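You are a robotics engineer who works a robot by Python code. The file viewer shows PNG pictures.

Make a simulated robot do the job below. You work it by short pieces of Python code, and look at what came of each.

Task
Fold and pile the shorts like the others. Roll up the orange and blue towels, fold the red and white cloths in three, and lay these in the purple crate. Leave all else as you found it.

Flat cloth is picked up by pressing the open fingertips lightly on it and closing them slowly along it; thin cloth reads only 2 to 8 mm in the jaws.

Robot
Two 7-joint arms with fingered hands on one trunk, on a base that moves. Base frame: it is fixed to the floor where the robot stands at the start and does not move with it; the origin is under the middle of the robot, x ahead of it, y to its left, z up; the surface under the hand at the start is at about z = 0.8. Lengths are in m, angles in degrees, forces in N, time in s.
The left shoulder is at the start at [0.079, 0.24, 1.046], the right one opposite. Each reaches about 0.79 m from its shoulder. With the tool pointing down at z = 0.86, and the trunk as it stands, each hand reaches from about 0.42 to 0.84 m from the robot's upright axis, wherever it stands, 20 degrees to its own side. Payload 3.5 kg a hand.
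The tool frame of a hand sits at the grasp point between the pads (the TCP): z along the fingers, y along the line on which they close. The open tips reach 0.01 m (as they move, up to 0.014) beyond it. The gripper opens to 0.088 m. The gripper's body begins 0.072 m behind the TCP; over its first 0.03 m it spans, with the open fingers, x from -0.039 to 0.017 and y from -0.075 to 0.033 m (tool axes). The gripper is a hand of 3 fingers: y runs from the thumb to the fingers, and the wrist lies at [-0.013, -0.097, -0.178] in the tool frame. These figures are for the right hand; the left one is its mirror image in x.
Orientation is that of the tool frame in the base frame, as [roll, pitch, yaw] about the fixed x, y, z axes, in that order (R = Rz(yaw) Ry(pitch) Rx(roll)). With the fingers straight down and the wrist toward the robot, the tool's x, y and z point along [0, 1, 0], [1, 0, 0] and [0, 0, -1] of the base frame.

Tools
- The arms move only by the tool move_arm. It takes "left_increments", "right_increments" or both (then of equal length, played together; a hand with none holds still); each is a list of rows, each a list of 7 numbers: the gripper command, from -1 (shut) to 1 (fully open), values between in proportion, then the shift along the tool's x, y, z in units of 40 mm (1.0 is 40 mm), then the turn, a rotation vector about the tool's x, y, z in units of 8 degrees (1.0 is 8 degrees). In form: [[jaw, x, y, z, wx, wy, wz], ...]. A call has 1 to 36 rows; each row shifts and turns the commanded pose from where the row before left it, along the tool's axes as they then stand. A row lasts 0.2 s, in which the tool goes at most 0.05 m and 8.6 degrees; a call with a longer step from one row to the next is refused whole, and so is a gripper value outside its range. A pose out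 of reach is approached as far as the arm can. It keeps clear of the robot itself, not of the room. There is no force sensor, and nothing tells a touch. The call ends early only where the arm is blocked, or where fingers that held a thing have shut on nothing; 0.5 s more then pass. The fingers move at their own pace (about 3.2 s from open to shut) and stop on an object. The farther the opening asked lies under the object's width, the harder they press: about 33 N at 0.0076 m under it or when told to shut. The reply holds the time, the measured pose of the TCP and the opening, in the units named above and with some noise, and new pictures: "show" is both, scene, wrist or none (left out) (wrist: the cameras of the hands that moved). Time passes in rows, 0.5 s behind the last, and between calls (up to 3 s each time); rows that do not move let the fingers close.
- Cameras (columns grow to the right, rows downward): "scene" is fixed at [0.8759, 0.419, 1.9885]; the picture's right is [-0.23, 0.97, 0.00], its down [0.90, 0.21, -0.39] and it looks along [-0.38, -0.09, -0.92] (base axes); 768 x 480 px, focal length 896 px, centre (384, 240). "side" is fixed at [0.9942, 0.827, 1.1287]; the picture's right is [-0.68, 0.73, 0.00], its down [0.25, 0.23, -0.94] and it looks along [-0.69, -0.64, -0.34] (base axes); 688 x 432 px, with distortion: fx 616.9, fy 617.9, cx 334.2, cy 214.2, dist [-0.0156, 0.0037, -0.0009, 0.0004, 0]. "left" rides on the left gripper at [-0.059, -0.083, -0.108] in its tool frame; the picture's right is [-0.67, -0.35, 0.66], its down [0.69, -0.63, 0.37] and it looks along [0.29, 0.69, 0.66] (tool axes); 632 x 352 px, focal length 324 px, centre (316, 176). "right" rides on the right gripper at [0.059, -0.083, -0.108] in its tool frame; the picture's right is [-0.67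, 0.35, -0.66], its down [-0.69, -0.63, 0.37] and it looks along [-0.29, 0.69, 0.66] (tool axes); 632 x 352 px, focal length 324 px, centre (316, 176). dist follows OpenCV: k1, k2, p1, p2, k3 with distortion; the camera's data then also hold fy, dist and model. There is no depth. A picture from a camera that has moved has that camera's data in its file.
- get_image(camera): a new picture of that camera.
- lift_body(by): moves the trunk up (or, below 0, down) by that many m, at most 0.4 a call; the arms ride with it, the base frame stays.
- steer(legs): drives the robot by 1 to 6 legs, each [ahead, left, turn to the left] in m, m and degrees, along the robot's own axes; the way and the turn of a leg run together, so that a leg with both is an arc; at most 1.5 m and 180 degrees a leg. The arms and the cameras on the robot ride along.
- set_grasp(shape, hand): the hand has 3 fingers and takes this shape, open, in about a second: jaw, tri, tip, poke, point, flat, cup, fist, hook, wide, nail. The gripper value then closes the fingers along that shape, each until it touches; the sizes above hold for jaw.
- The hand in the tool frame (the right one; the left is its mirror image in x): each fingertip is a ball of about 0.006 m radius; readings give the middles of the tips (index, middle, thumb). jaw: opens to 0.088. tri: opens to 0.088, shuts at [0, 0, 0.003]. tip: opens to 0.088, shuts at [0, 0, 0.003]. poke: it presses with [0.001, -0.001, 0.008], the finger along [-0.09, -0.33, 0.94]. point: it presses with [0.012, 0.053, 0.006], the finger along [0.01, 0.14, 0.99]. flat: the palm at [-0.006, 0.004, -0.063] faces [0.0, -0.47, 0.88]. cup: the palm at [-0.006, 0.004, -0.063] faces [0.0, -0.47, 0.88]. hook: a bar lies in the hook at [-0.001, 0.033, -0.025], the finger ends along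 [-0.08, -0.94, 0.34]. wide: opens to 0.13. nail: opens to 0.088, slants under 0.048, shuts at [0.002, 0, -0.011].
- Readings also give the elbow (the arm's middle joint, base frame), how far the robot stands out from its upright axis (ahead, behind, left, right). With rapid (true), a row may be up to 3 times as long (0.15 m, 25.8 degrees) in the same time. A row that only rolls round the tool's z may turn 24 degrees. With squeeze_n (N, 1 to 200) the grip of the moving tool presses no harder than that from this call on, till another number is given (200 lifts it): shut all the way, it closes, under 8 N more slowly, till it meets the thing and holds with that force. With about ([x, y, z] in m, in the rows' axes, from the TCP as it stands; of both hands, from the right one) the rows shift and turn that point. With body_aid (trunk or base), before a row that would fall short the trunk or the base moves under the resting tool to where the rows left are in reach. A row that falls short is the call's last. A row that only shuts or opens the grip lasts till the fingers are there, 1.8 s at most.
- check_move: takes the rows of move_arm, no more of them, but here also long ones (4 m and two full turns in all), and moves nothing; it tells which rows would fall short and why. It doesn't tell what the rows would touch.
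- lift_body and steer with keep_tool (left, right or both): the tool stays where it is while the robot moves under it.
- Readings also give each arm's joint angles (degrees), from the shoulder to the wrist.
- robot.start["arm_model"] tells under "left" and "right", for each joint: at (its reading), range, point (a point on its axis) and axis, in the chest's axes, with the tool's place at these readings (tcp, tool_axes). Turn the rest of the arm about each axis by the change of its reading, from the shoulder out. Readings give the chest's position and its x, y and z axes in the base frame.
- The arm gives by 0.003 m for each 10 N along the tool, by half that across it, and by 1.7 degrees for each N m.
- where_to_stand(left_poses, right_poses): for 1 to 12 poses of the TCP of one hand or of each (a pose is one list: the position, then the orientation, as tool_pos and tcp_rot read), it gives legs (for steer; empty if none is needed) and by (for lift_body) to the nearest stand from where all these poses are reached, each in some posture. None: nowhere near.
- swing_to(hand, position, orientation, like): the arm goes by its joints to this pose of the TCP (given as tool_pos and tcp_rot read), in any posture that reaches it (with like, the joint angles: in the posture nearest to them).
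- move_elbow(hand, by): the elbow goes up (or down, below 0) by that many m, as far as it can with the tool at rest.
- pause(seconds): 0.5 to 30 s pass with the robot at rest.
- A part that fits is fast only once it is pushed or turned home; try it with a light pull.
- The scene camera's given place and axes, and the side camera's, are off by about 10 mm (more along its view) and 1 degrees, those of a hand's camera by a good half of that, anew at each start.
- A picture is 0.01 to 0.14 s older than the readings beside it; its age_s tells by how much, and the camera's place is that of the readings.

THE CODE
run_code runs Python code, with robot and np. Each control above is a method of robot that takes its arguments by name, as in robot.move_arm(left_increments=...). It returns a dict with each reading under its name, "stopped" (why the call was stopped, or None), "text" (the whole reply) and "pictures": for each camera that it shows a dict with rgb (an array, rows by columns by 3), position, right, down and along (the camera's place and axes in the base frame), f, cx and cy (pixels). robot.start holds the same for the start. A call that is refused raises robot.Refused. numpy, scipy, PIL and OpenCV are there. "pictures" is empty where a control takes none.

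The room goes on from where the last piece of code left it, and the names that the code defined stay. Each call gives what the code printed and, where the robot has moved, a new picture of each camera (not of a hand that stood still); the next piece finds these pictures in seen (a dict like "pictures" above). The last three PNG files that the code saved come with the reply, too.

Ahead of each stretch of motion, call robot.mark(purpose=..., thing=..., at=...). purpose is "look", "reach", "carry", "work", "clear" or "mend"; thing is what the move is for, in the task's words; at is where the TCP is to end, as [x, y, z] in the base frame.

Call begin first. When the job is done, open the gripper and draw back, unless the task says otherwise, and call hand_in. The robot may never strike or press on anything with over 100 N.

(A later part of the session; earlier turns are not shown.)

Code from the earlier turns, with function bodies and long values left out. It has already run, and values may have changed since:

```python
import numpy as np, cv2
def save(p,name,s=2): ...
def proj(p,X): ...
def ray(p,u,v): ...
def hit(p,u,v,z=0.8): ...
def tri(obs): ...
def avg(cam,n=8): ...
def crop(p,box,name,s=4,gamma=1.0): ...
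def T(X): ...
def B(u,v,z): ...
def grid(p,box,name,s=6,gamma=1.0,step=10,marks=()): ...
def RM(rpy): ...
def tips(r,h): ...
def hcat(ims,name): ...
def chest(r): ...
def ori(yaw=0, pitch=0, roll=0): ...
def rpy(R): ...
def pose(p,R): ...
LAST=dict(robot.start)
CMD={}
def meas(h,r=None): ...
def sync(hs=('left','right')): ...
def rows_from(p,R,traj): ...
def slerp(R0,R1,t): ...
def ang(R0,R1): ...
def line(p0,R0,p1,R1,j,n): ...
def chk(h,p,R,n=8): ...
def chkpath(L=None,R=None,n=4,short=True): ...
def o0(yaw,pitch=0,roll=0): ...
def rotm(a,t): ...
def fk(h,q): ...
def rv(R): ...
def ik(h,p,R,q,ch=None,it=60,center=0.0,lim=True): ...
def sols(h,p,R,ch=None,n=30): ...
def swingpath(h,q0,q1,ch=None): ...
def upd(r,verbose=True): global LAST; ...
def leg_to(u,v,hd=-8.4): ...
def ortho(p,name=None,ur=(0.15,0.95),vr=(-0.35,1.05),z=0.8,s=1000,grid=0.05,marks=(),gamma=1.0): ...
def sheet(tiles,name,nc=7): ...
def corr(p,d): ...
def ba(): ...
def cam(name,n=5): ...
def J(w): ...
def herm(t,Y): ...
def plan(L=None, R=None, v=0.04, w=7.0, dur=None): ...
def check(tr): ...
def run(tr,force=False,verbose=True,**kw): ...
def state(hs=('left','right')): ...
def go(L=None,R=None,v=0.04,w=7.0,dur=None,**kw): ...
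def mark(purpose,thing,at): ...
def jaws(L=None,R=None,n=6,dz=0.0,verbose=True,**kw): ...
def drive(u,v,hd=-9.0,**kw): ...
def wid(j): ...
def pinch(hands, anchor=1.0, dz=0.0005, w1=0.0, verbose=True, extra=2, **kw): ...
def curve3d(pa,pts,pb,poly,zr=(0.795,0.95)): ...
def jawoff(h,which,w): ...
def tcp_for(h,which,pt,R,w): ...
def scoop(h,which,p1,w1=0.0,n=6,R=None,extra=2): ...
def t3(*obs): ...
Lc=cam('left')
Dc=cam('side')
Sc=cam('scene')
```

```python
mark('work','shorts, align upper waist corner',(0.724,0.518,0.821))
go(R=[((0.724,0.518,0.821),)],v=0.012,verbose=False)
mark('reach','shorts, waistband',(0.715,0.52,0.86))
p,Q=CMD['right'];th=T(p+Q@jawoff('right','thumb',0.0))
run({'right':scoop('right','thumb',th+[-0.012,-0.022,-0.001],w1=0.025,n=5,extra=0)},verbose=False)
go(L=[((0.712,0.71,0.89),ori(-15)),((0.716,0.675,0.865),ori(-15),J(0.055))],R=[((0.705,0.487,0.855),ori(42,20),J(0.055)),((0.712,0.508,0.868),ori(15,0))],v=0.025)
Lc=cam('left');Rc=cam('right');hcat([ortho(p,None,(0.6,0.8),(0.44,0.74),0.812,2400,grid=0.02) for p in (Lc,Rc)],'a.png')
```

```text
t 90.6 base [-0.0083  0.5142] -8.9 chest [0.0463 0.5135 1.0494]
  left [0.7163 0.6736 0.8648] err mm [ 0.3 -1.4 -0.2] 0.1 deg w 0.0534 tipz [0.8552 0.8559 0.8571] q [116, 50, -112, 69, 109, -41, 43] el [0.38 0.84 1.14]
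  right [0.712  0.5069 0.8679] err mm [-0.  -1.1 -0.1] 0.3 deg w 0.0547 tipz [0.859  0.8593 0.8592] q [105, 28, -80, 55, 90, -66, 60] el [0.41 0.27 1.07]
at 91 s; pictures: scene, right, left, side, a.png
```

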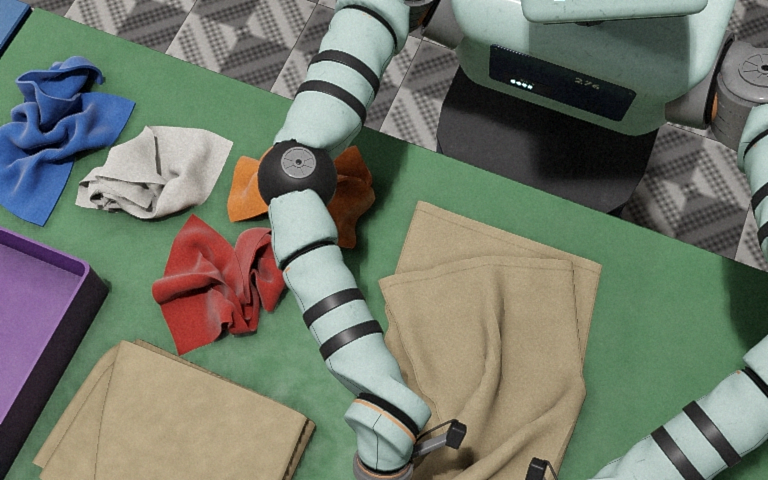

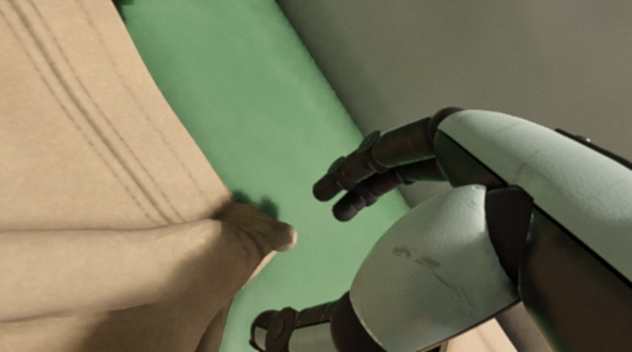

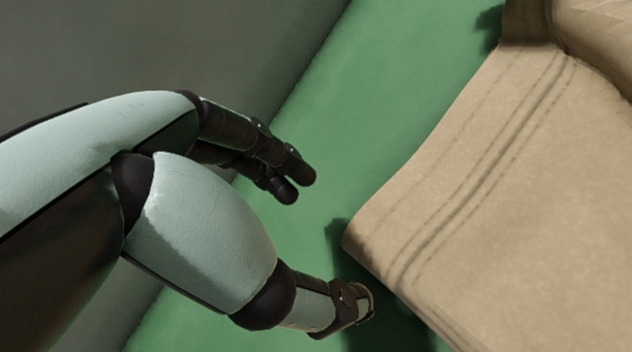

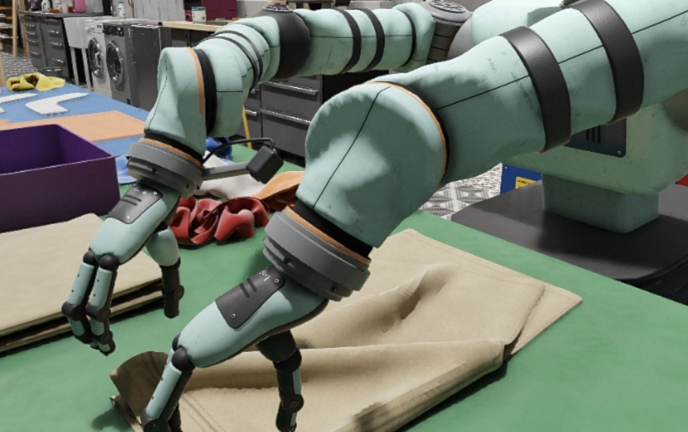

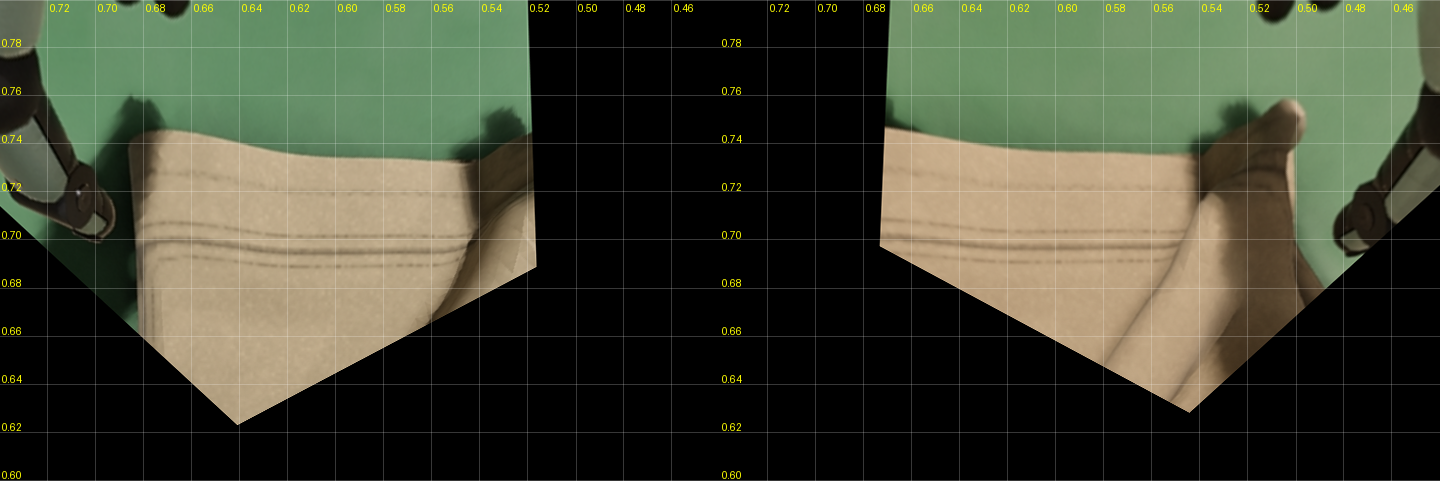

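```python
RR=ori(12,-5);RL=ori(-12,-4)
pR=tcp_for('right','thumb',(0.703,0.519,0.8095),RR,0.045);pL=tcp_for('left','thumb',(0.702,0.670,0.809),RL,0.045);print(pR,pL)
mark('reach','shorts, waistband',pR)
go(L=[(pL+[0,0,0.022],RL,J(0.045)),(pL,)],R=[(pR+[0.003,0,0.03],RR,J(0.045)),(pR,)],v=[0.02,0.009]);print(LAST['right_fingertips'],LAST['left_fingertips'])
```

```text
[0.731  0.5249 0.8095] [0.73   0.6641 0.8095]
NOT RUN: right hand would fall short: row 3 (row 3: the arm is stretched; short by 0.006 m and 0.0 degrees; the last pose is in reach with the trunk moved by -0.1 m; with body_aid the robot looks for a place from which the rows are in reach)
[[0.0053, 0.0331, 0.003], [-0.0103, 0.0335, 0.0026], [0.0002, -0.0339, 0.0026]] [[-0.0046, 0.0336, 0.0035], [0.0089, 0.0324, 0.0029], [-0.0004, -0.0341, 0.0018]]
at 91 s; pictures: scene, side
```

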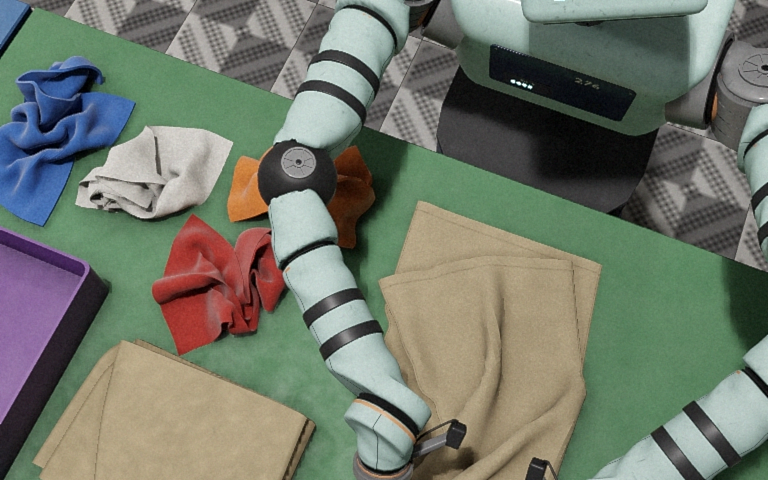

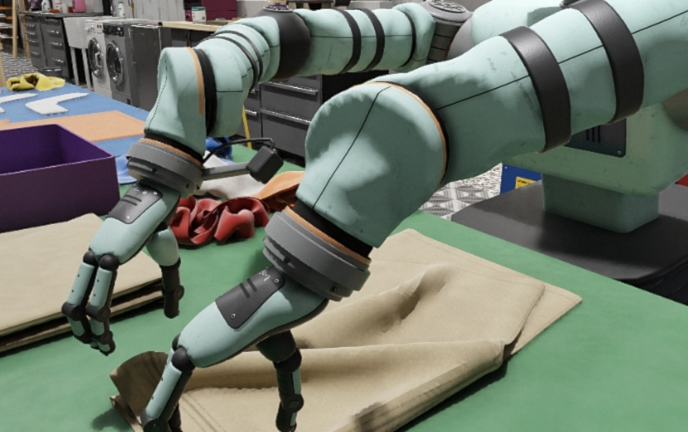

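```python
mark('reach','shorts, waistband',pR)
CH_A=chest(LAST)
r=upd(robot.lift_body(by=-0.035,keep_tool='both'));sync();print(r['chest axes'],r['trunk travel left (down, up)'],r['stands out'])
go(L=[(pL+[0,0,0.022],RL,J(0.045)),(pL,)],R=[(pR+[0.003,0,0.03],RR,J(0.045)),(pR,)],v=[0.02,0.009]);print(LAST['right_fingertips'],LAST['left_fingertips'])
```

```text
t 91.9 stopped None base [-0.0083  0.5142] -8.9 chest [0.0639 0.5134 1.0086]
  left [0.7163 0.6742 0.8655] [-180.0, -0.1, 66.5] w 0.0534 q [125, 55, -112, 76, 109, -46, 47] el [0.38 0.86 1.12]
  right [0.7118 0.5071 0.8689] [179.8, -0.1, 96.3] w 0.0547 q [112, 34, -79, 63, 92, -72, 65] el [0.42 0.26 1.05]
[[0.9332, -0.1442, -0.3292], [0.1524, 0.9883, -0.0007], [0.3254, -0.0496, 0.9443]] [-0.1, 0.355] [0.79, 0.24, 0.43, 0.32]
t 93.8 base [-0.0083  0.5142] -8.9 chest [0.0616 0.5132 1.0091]
  left [0.7299 0.6633 0.8117] err mm [-0.1 -0.8  2.2] 0.3 deg w 0.0442 tipz [0.801  0.8007 0.8053] q [118, 47, -111, 65, 111, -47, 46] el [0.41 0.83 1.08]
  right [0.7308 0.5245 0.8127] err mm [-0.2 -0.4  3.2] 0.4 deg w 0.0445 tipz [0.8008 0.8014 0.8056] q [109, 19, -78, 39, 95, -71, 54] el [0.42 0.33 1.01]
[[0.0043, 0.028, 0.0033], [-0.0098, 0.0286, 0.0027], [-0.0009, -0.0283, 0.0037]] [[-0.0052, 0.0279, 0.0029], [0.009, 0.0273, 0.0032], [-0.0001, -0.0293, 0.0023]]
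at 94 s; pictures: scene, right, left, side
```

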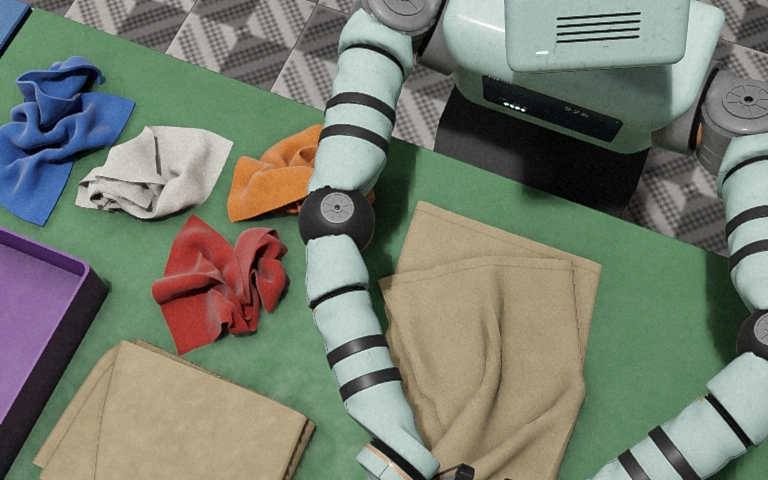

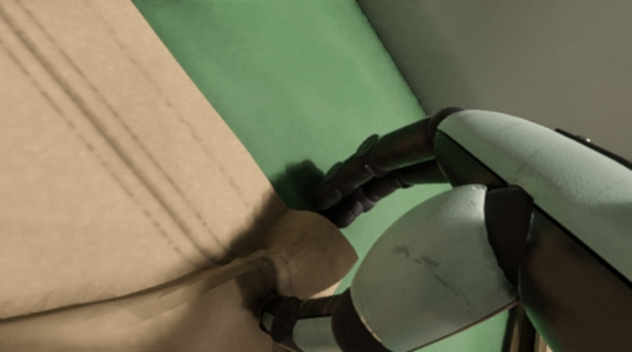

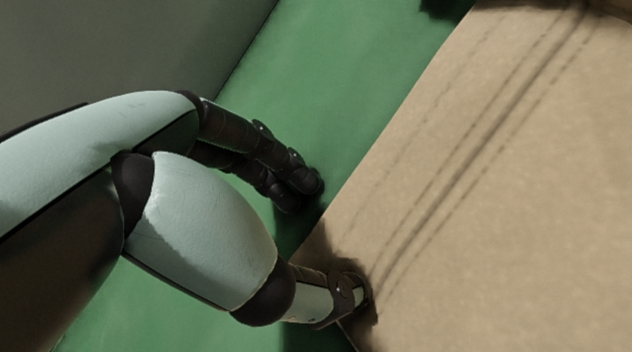

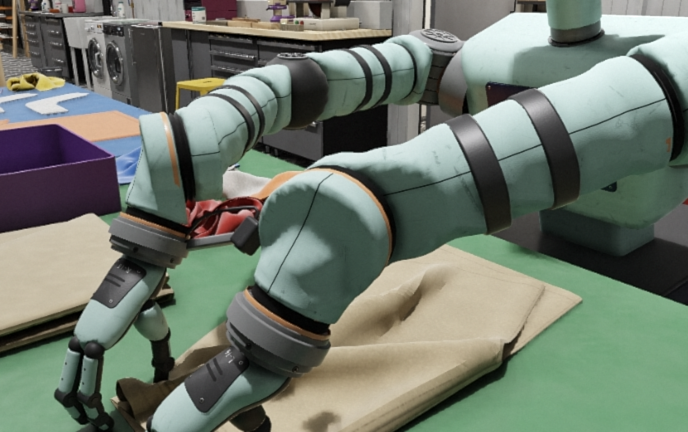

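```python
mark('reach','shorts, waistband',(0.712,0.52,0.811))
pinch(['left','right'],anchor=0.8,dz=0.001);print(LAST['right_fingertips'],LAST['left_fingertips'])
mark('carry','shorts',(0.69,0.517,0.90))
go(L=[((0.69,0.670,0.90),ori(-13,12))],R=[((0.69,0.517,0.90),ori(13,12))],v=0.025)
Dc=cam('side');crop(Dc,(60,130,600,432),'b.png',2.7,0.7)
```

```text
t 96.6 base [-0.0083  0.5142] -8.9 chest [0.0627 0.5132 1.0087]
  left [0.7135 0.6662 0.8117] err mm [ 0.2 -1.5  1.2] 0.3 deg w 0.0038 tipz [0.8013 0.8041 0.8081] q [121, 50, -115, 72, 109, -44, 51] el [0.4  0.84 1.1 ]
  right [0.7147 0.5208 0.8123] err mm [ 0.4 -0.6  1.8] 0.2 deg w 0.0061 tipz [0.8022 0.8033 0.8071] q [109, 25, -79, 51, 93, -72, 62] el [0.42 0.3  1.02]
[[0.0056, 0.0103, 0.0032], [-0.0104, 0.0071, 0.0024], [0.0017, -0.0028, -0.0006]] [[-0.0053, 0.0108, 0.0037], [0.0123, 0.004, 0.0013], [-0.0017, 0.0011, -0.0025]]
t 98.9 base [-0.0083  0.5142] -8.9 chest [0.0641 0.5133 1.0082]
  left [0.6907 0.6691 0.8984] err mm [ 0.7 -0.9 -1.6] 0.4 deg w 0.0 tipz [0.889  0.8918 0.8947] q [134, 62, -119, 95, 79, -38, 77] el [0.35 0.88 1.16]
  right [0.6901 0.517  0.8982] err mm [ 0.1 -0.  -1.8] 0.5 deg w 0.0006 tipz [0.8906 0.8923 0.8933] q [115, 40, -83, 82, 77, -70, 85] el [0.41 0.23 1.07]
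at 99 s; pictures: scene, right, left, side, b.png
```

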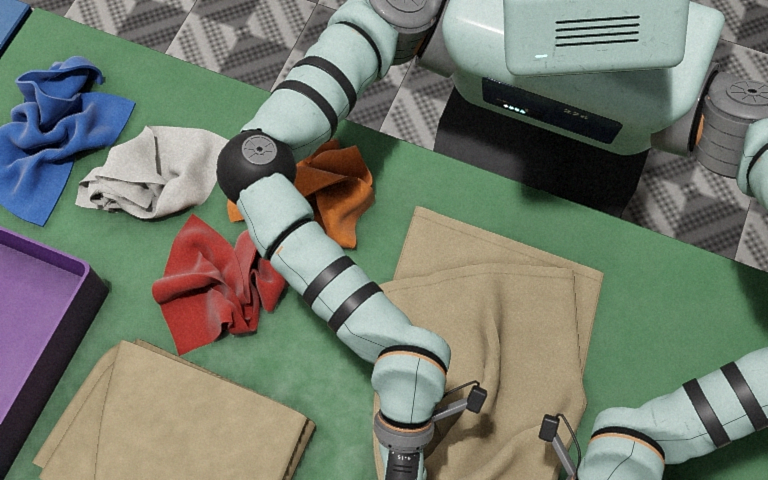

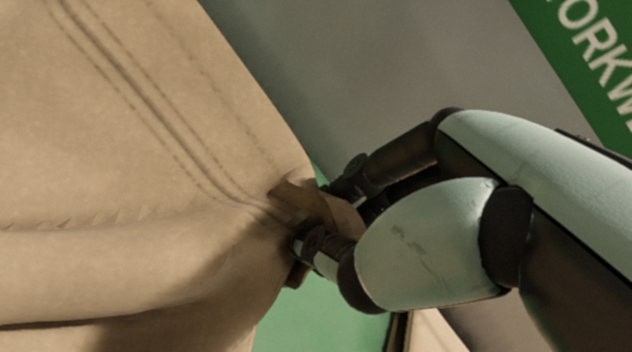

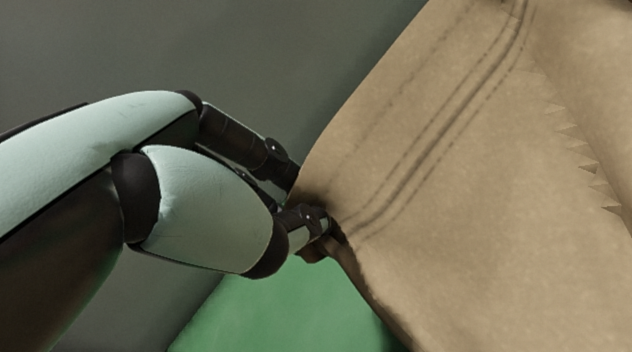

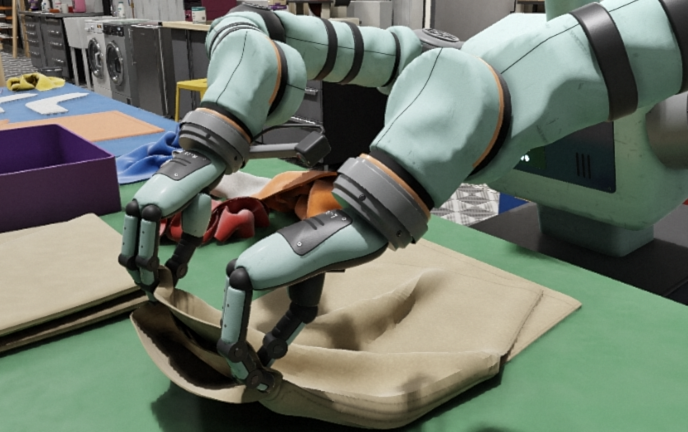

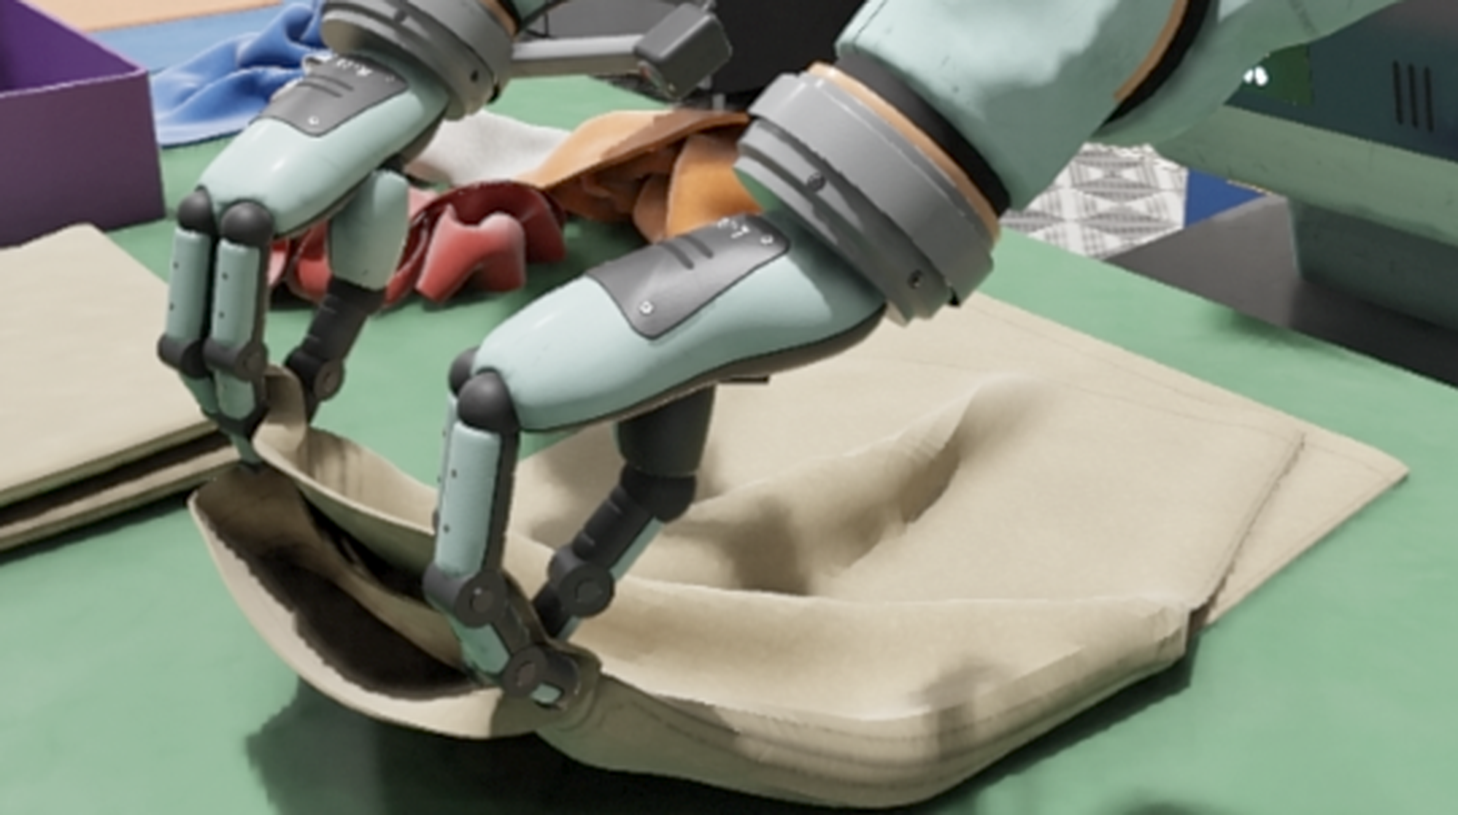

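```python
def both(wps,half=0.0765,yaw=13):
    # wps: (u,vcentre,z,pitch[,jaw[,half]])
    L=[];R=[]
    for w in wps:
        j=w[4] if len(w)>4 else None;hf=w[5] if len(w)>5 else half
        L.append(((w[0],w[1]+hf,w[2]),ori(-yaw,w[3]),j));R.append(((w[0],w[1]-hf,w[2]),ori(yaw,w[3]),j))
    return dict(L=L,R=R)
up=[(0.645,0.59,1.03,30),(0.60,0.565,1.18,50),(0.60,0.514,1.31,60)]
print(check(plan(**both(up+[(0.82,0.514,1.30,62),(0.80,0.514,1.25,60),(0.63,0.514,1.07,45),(0.78,0.514,0.96,35),(0.855,0.514,0.85,30)]))))
mark('carry','shorts',(0.60,0.44,1.31))
go(**both(up),v=0.035)
```

```text
every row is in reach
t 103.1 base [-0.0083  0.5142] -8.9 chest [0.0636 0.5129 1.0074]
  left [0.6006 0.5896 1.3084] err mm [ 0.6 -0.9 -1.6] 0.4 deg w 0.0 tipz [1.3099 1.304  1.3072] q [151, 69, -85, 102, 64, -67, 95] el [0.29 0.9  1.22]
  right [0.6013 0.4371 1.3088] err mm [ 1.3 -0.4 -1.2] 0.4 deg w 0.0006 tipz [1.3111 1.3029 1.3042] q [138, 66, -67, 101, 64, -74, 89] el [0.32 0.13 1.19]
at 103 s; pictures: scene, right, left, side
```

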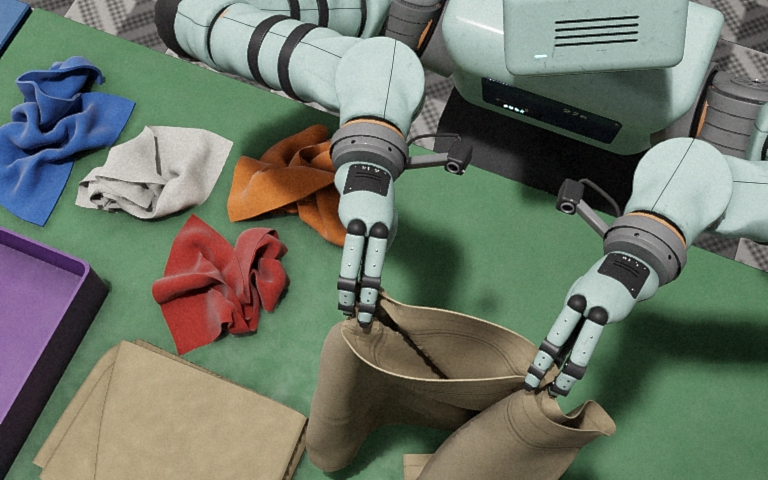

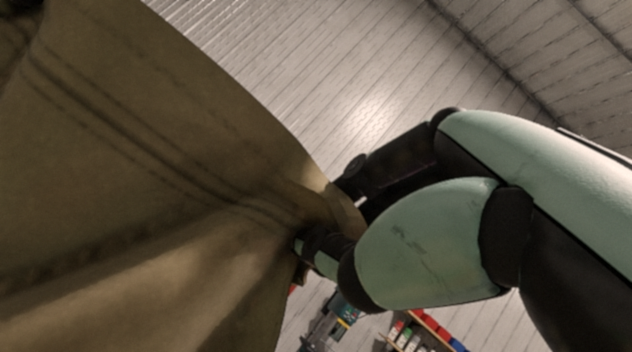

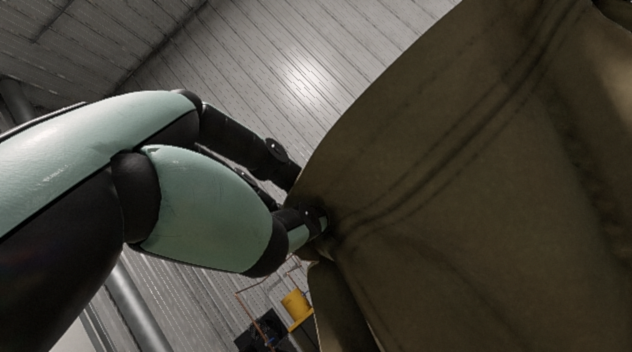

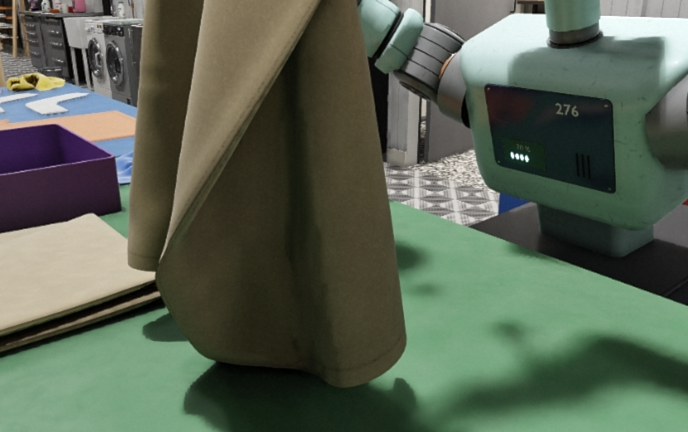

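```python
save(cam('scene'),'a.png',2)
for u0,pt in ((0.36,30),(0.40,35),(0.44,40),(0.48,45)):
    w=[(u0+0.02,0.55,1.31,pt),(u0,0.555,1.24,pt),(0.55,0.58,1.14,32),(0.70,0.60,1.03,25)]
    c=check(plan(**both(w)));print(u0,c[:300])
```

```text
0.36 right hand would fall short: row 10, 11, 12, 13, 14, 15, 16, 17, 18, 19, 20, 21 (row 10: the arm would meet the robot's body; short by 0.015 m and 0.0 degrees; another posture of the arm reaches the last pose; with body_aid the robot looks for a place from which the rows are in reach)
0.4 right hand would fall short: row 9, 10, 11, 12, 13, 14, 15, 16, 17, 18 (row 9: the arm would meet the robot's body; short by 0.024 m and 0.0 degrees; another posture of the arm reaches the last pose; with body_aid the robot looks for a place from which the rows are in reach)
0.44 right hand would fall short: row 7 (row 7: the arm would meet the robot's body; short by 0.012 m and 0.0 degrees; another posture of the arm reaches the last pose; with body_aid the robot looks for a place from which the rows are in reach)
0.48 every row is in reach
at 108 s; pictures: scene, side, a.png
```

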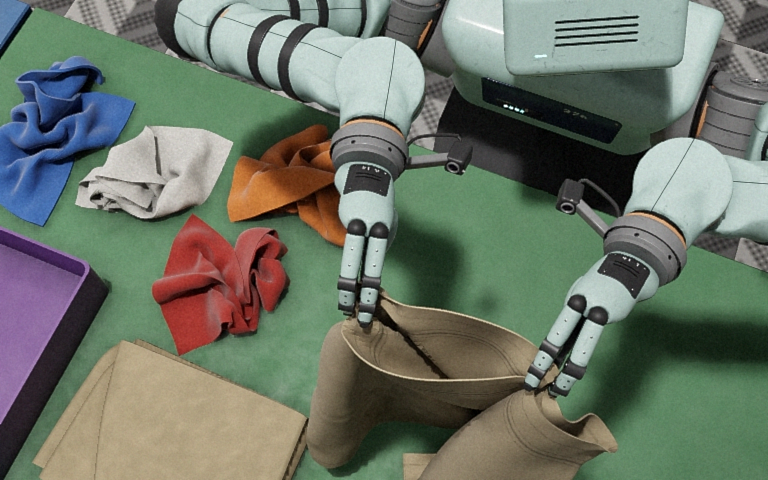

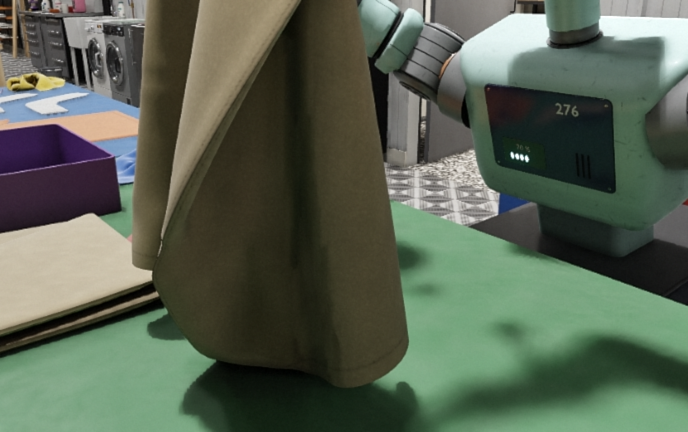

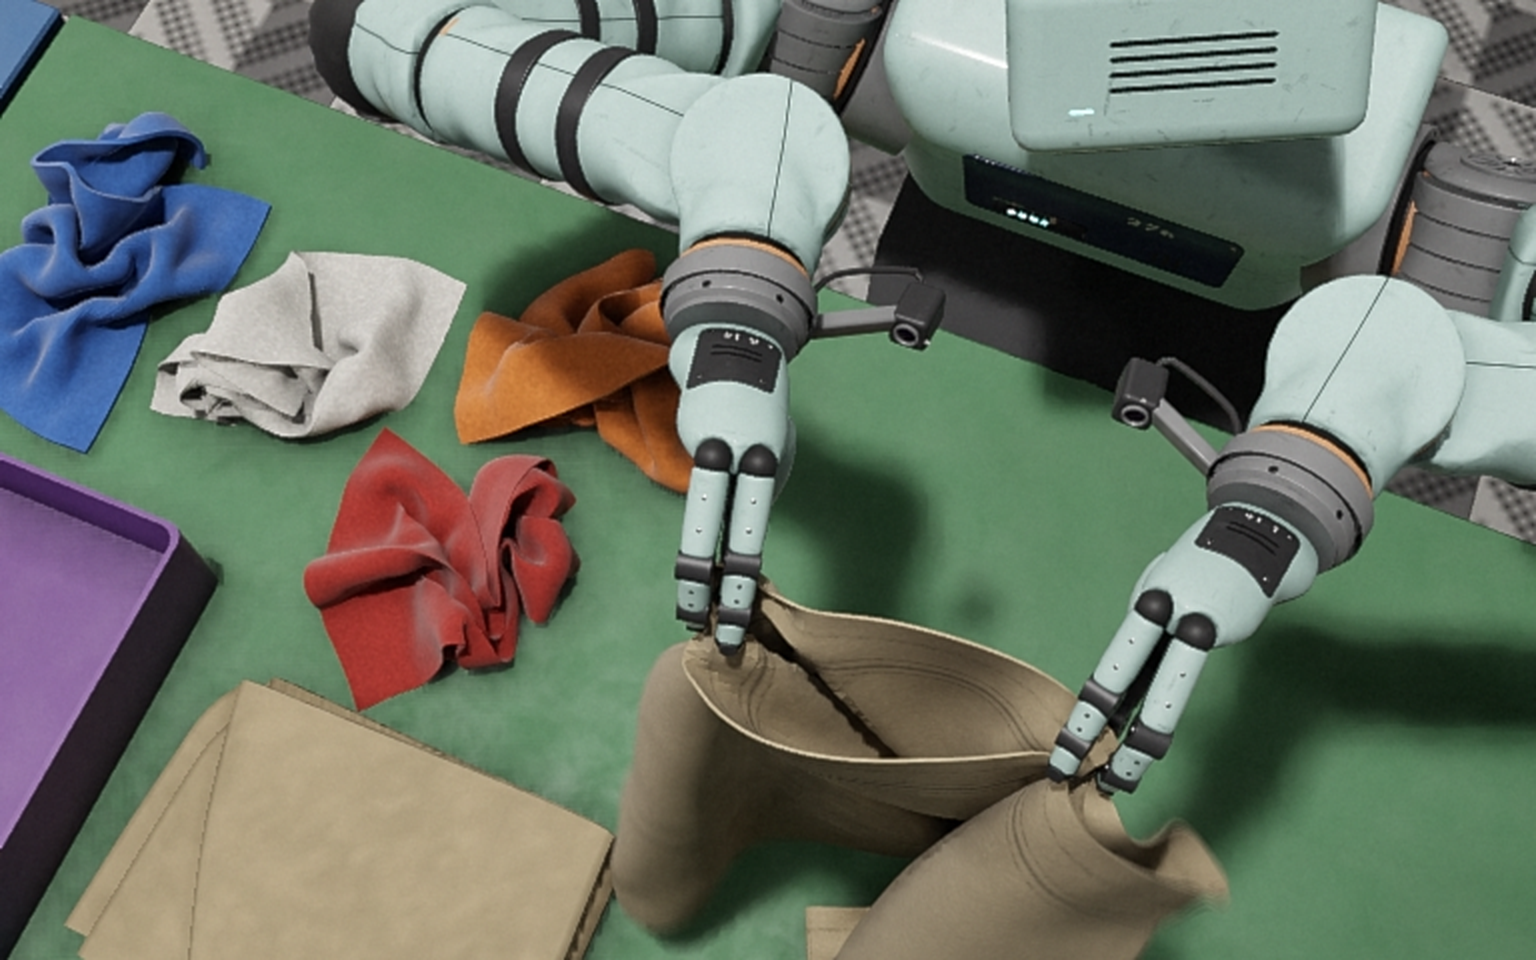

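```python
w1=[(0.51,0.575,1.29,42),(0.49,0.605,1.16,25),(0.56,0.615,1.03,22)]
mark('mend','shorts, lay back on the table',(0.56,0.54,1.03))
go(**both(w1),v=0.03);print(LAST['stands out'][2]+0.514)
```

```text
t 112.6 base [-0.0083  0.5142] -8.9 chest [0.0624 0.5136 1.0092]
  left [0.5601 0.6906 1.0292] err mm [ 0.1 -0.9 -0.8] 0.4 deg w 0.0 tipz [1.0225 1.0226 1.0269] q [126, 89, -81, 127, 85, -70, 86] el [0.26 0.99 1.14]
  right [0.5602 0.5378 1.0289] err mm [ 0.2 -0.7 -1.1] 0.3 deg w 0.0006 tipz [1.0235 1.023  1.0241] q [133, 50, -82, 111, 86, -89, 112] el [0.37 0.2  1.17]
1.054
at 113 s; pictures: scene, right, left, side
```

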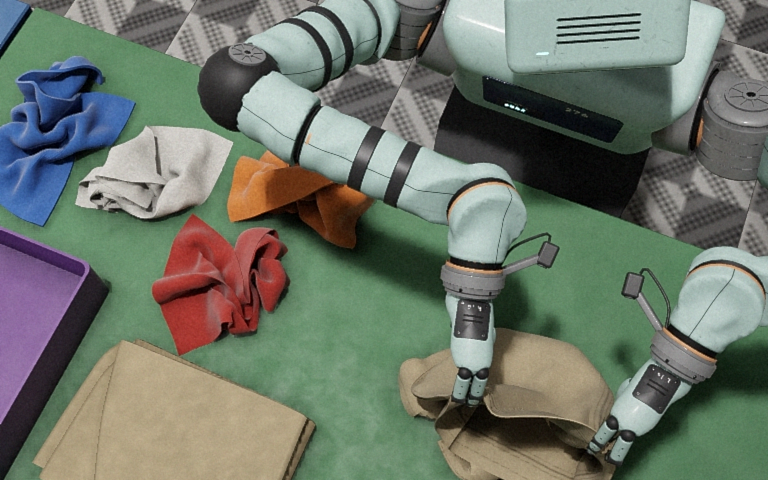

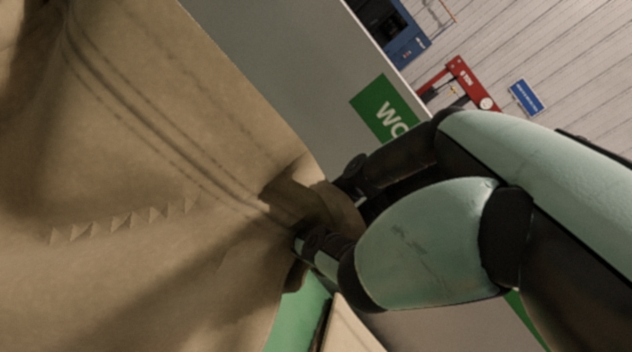

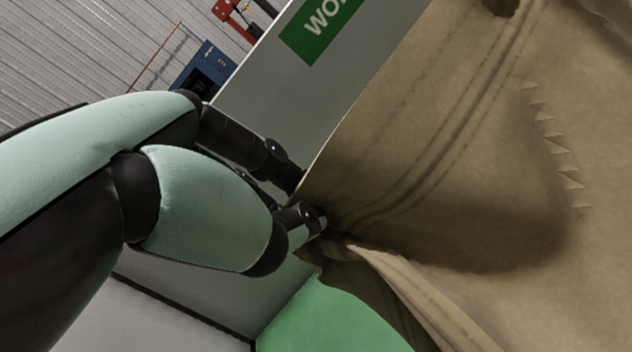

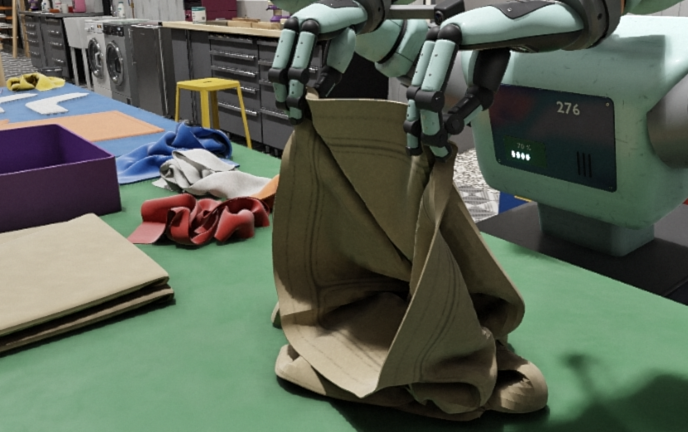

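```python
Dc=cam('side');crop(Dc,(230,60,580,432),'a.png',2.6,0.7)
d=ray(Dc,371,397)
for t in np.arange(0.36,0.56,0.03):
    X=Dc['position']+d*t;print(T(X),round(np.linalg.norm(X-meas('left')[0]),3))
mark('mend','shorts, free waist corner',(0.55,0.70,0.93))
go(L=[((0.55,0.70,0.925),ori(-10,15))],R=[((0.55,0.55,0.975),ori(13,20))],v=0.025,verbose=False)
jaws(L=0.05,n=1,verbose=False)
go(L=[((0.56,0.715,0.99),ori(-10,0),J(0.05))],v=0.03);print(LAST['stands out'][2]+0.514)
```

```text
[0.6709 0.7513 0.9161] 0.17
[0.6546 0.7335 0.8982] 0.167
[0.6383 0.7157 0.8804] 0.17
[0.622  0.6978 0.8626] 0.178
[0.6057 0.68   0.8448] 0.19
[0.5894 0.6622 0.827 ] 0.206
[0.5731 0.6444 0.8092] 0.225
t 117.3 base [-0.0083  0.5142] -8.9 chest [0.0632 0.5137 1.0081]
  left [0.5597 0.7142 0.9897] err mm [-0.3 -0.8 -0.3] 0.1 deg w 0.049 tipz [0.9804 0.9806 0.9817] q [129, 84, -87, 113, 111, -81, 75] el [0.28 0.97 1.14]
1.044
at 117 s; pictures: scene, right, left, side, a.png
```

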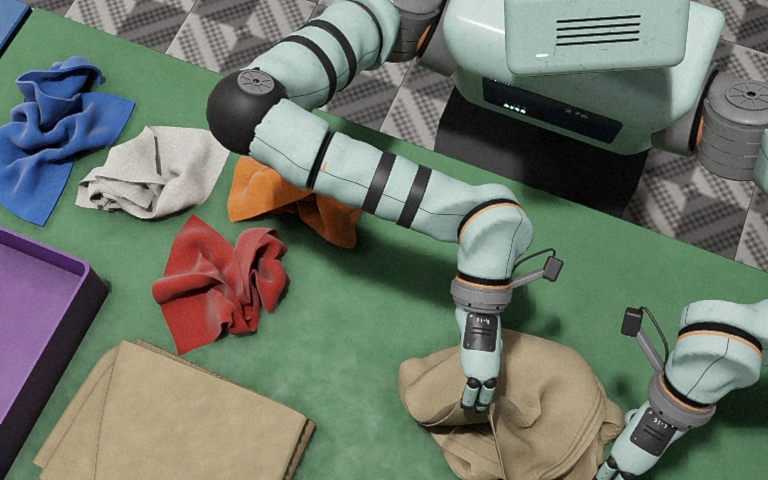

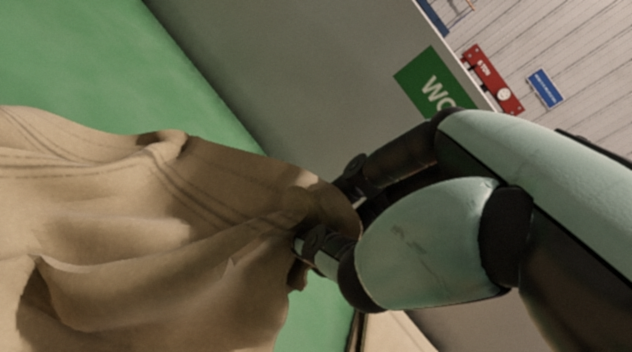

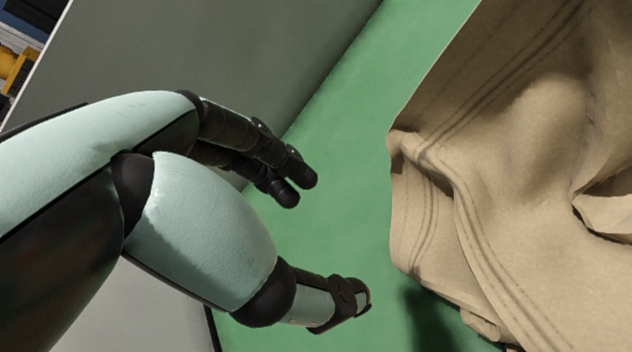

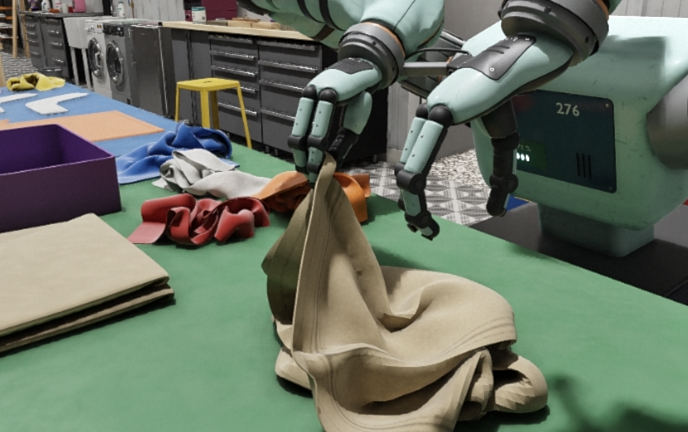

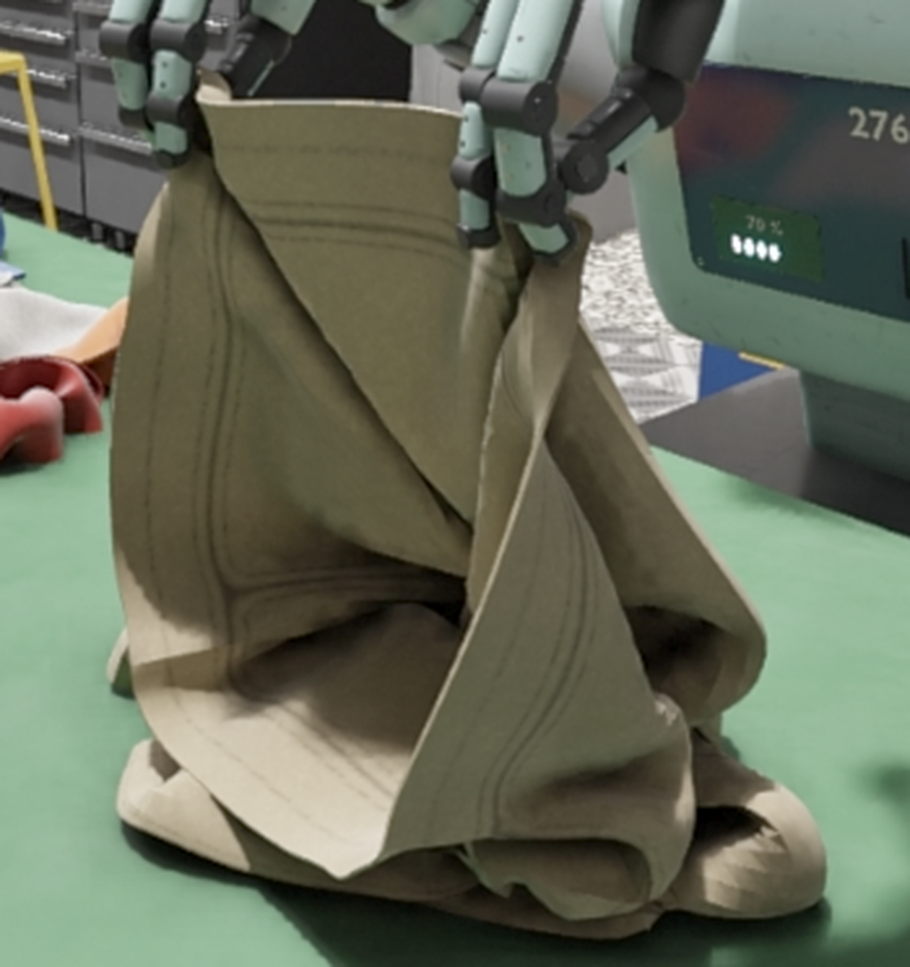

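```python
Lc=cam('left');Dc=cam('side');grid(Lc,(340,80,600,352),'a.png',4,0.7,step=20);grid(Dc,(240,230,570,432),'b.png',4,0.7,step=20);ortho(Lc,'c.png',(0.5,0.8),(0.55,0.85),0.81,2400,grid=0.02)
```

```text
at 119 s; pictures: a.png, b.png, c.png
```

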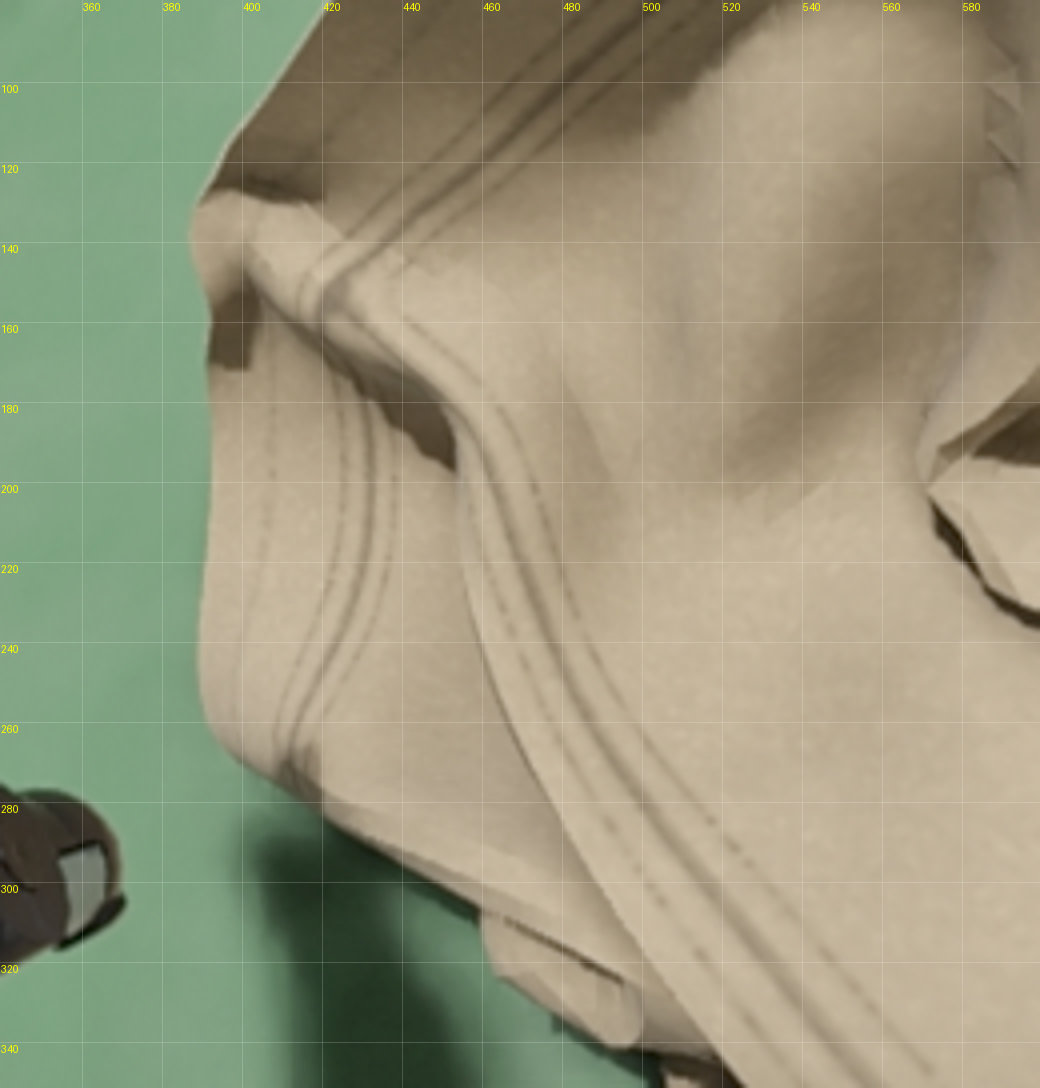

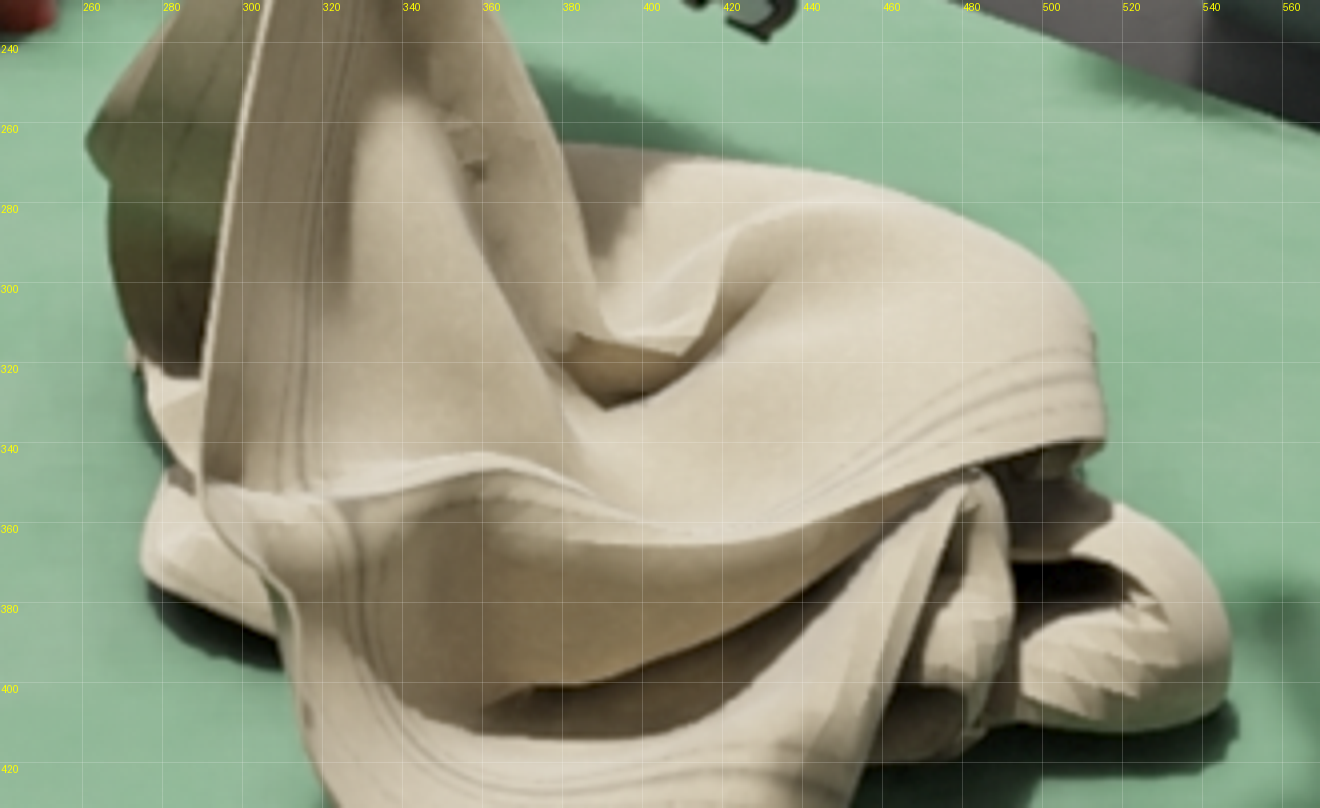

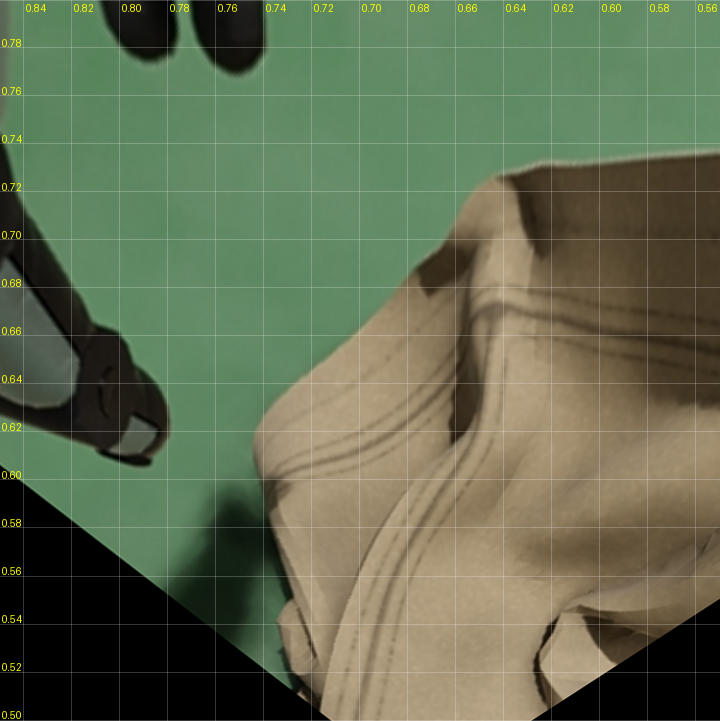

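```python
mark('mend','shorts, free waist corner',(0.57,0.50,1.27))
go(R=[((0.56,0.52,1.12),ori(13,30)),((0.57,0.50,1.27),ori(13,45))],L=[((0.54,0.72,0.99),ori(-25,0)),((0.53,0.72,0.98),ori(-40,0))],v=0.035);print(LAST['stands out'][2]+0.514)
Dc=cam('side');crop(Dc,(150,0,600,432),'a.png',2.3,0.7)
```

```text
t 121.7 base [-0.0083  0.5142] -8.9 chest [0.0629 0.5136 1.0084]
  left [0.5301 0.7194 0.9794] err mm [ 0.1 -0.6 -0.6] 0.3 deg w 0.049 tipz [0.9701 0.9703 0.9713] q [119, 91, -79, 114, 125, -70, 32] el [0.26 0.99 1.12]
  right [0.5708 0.4999 1.2692] err mm [ 0.8 -0.1 -0.8] 0.5 deg w 0.0006 tipz [1.2687 1.2633 1.2646] q [146, 57, -71, 97, 84, -87, 93] el [0.32 0.18 1.22]
1.074
at 122 s; pictures: scene, right, left, side, a.png
```

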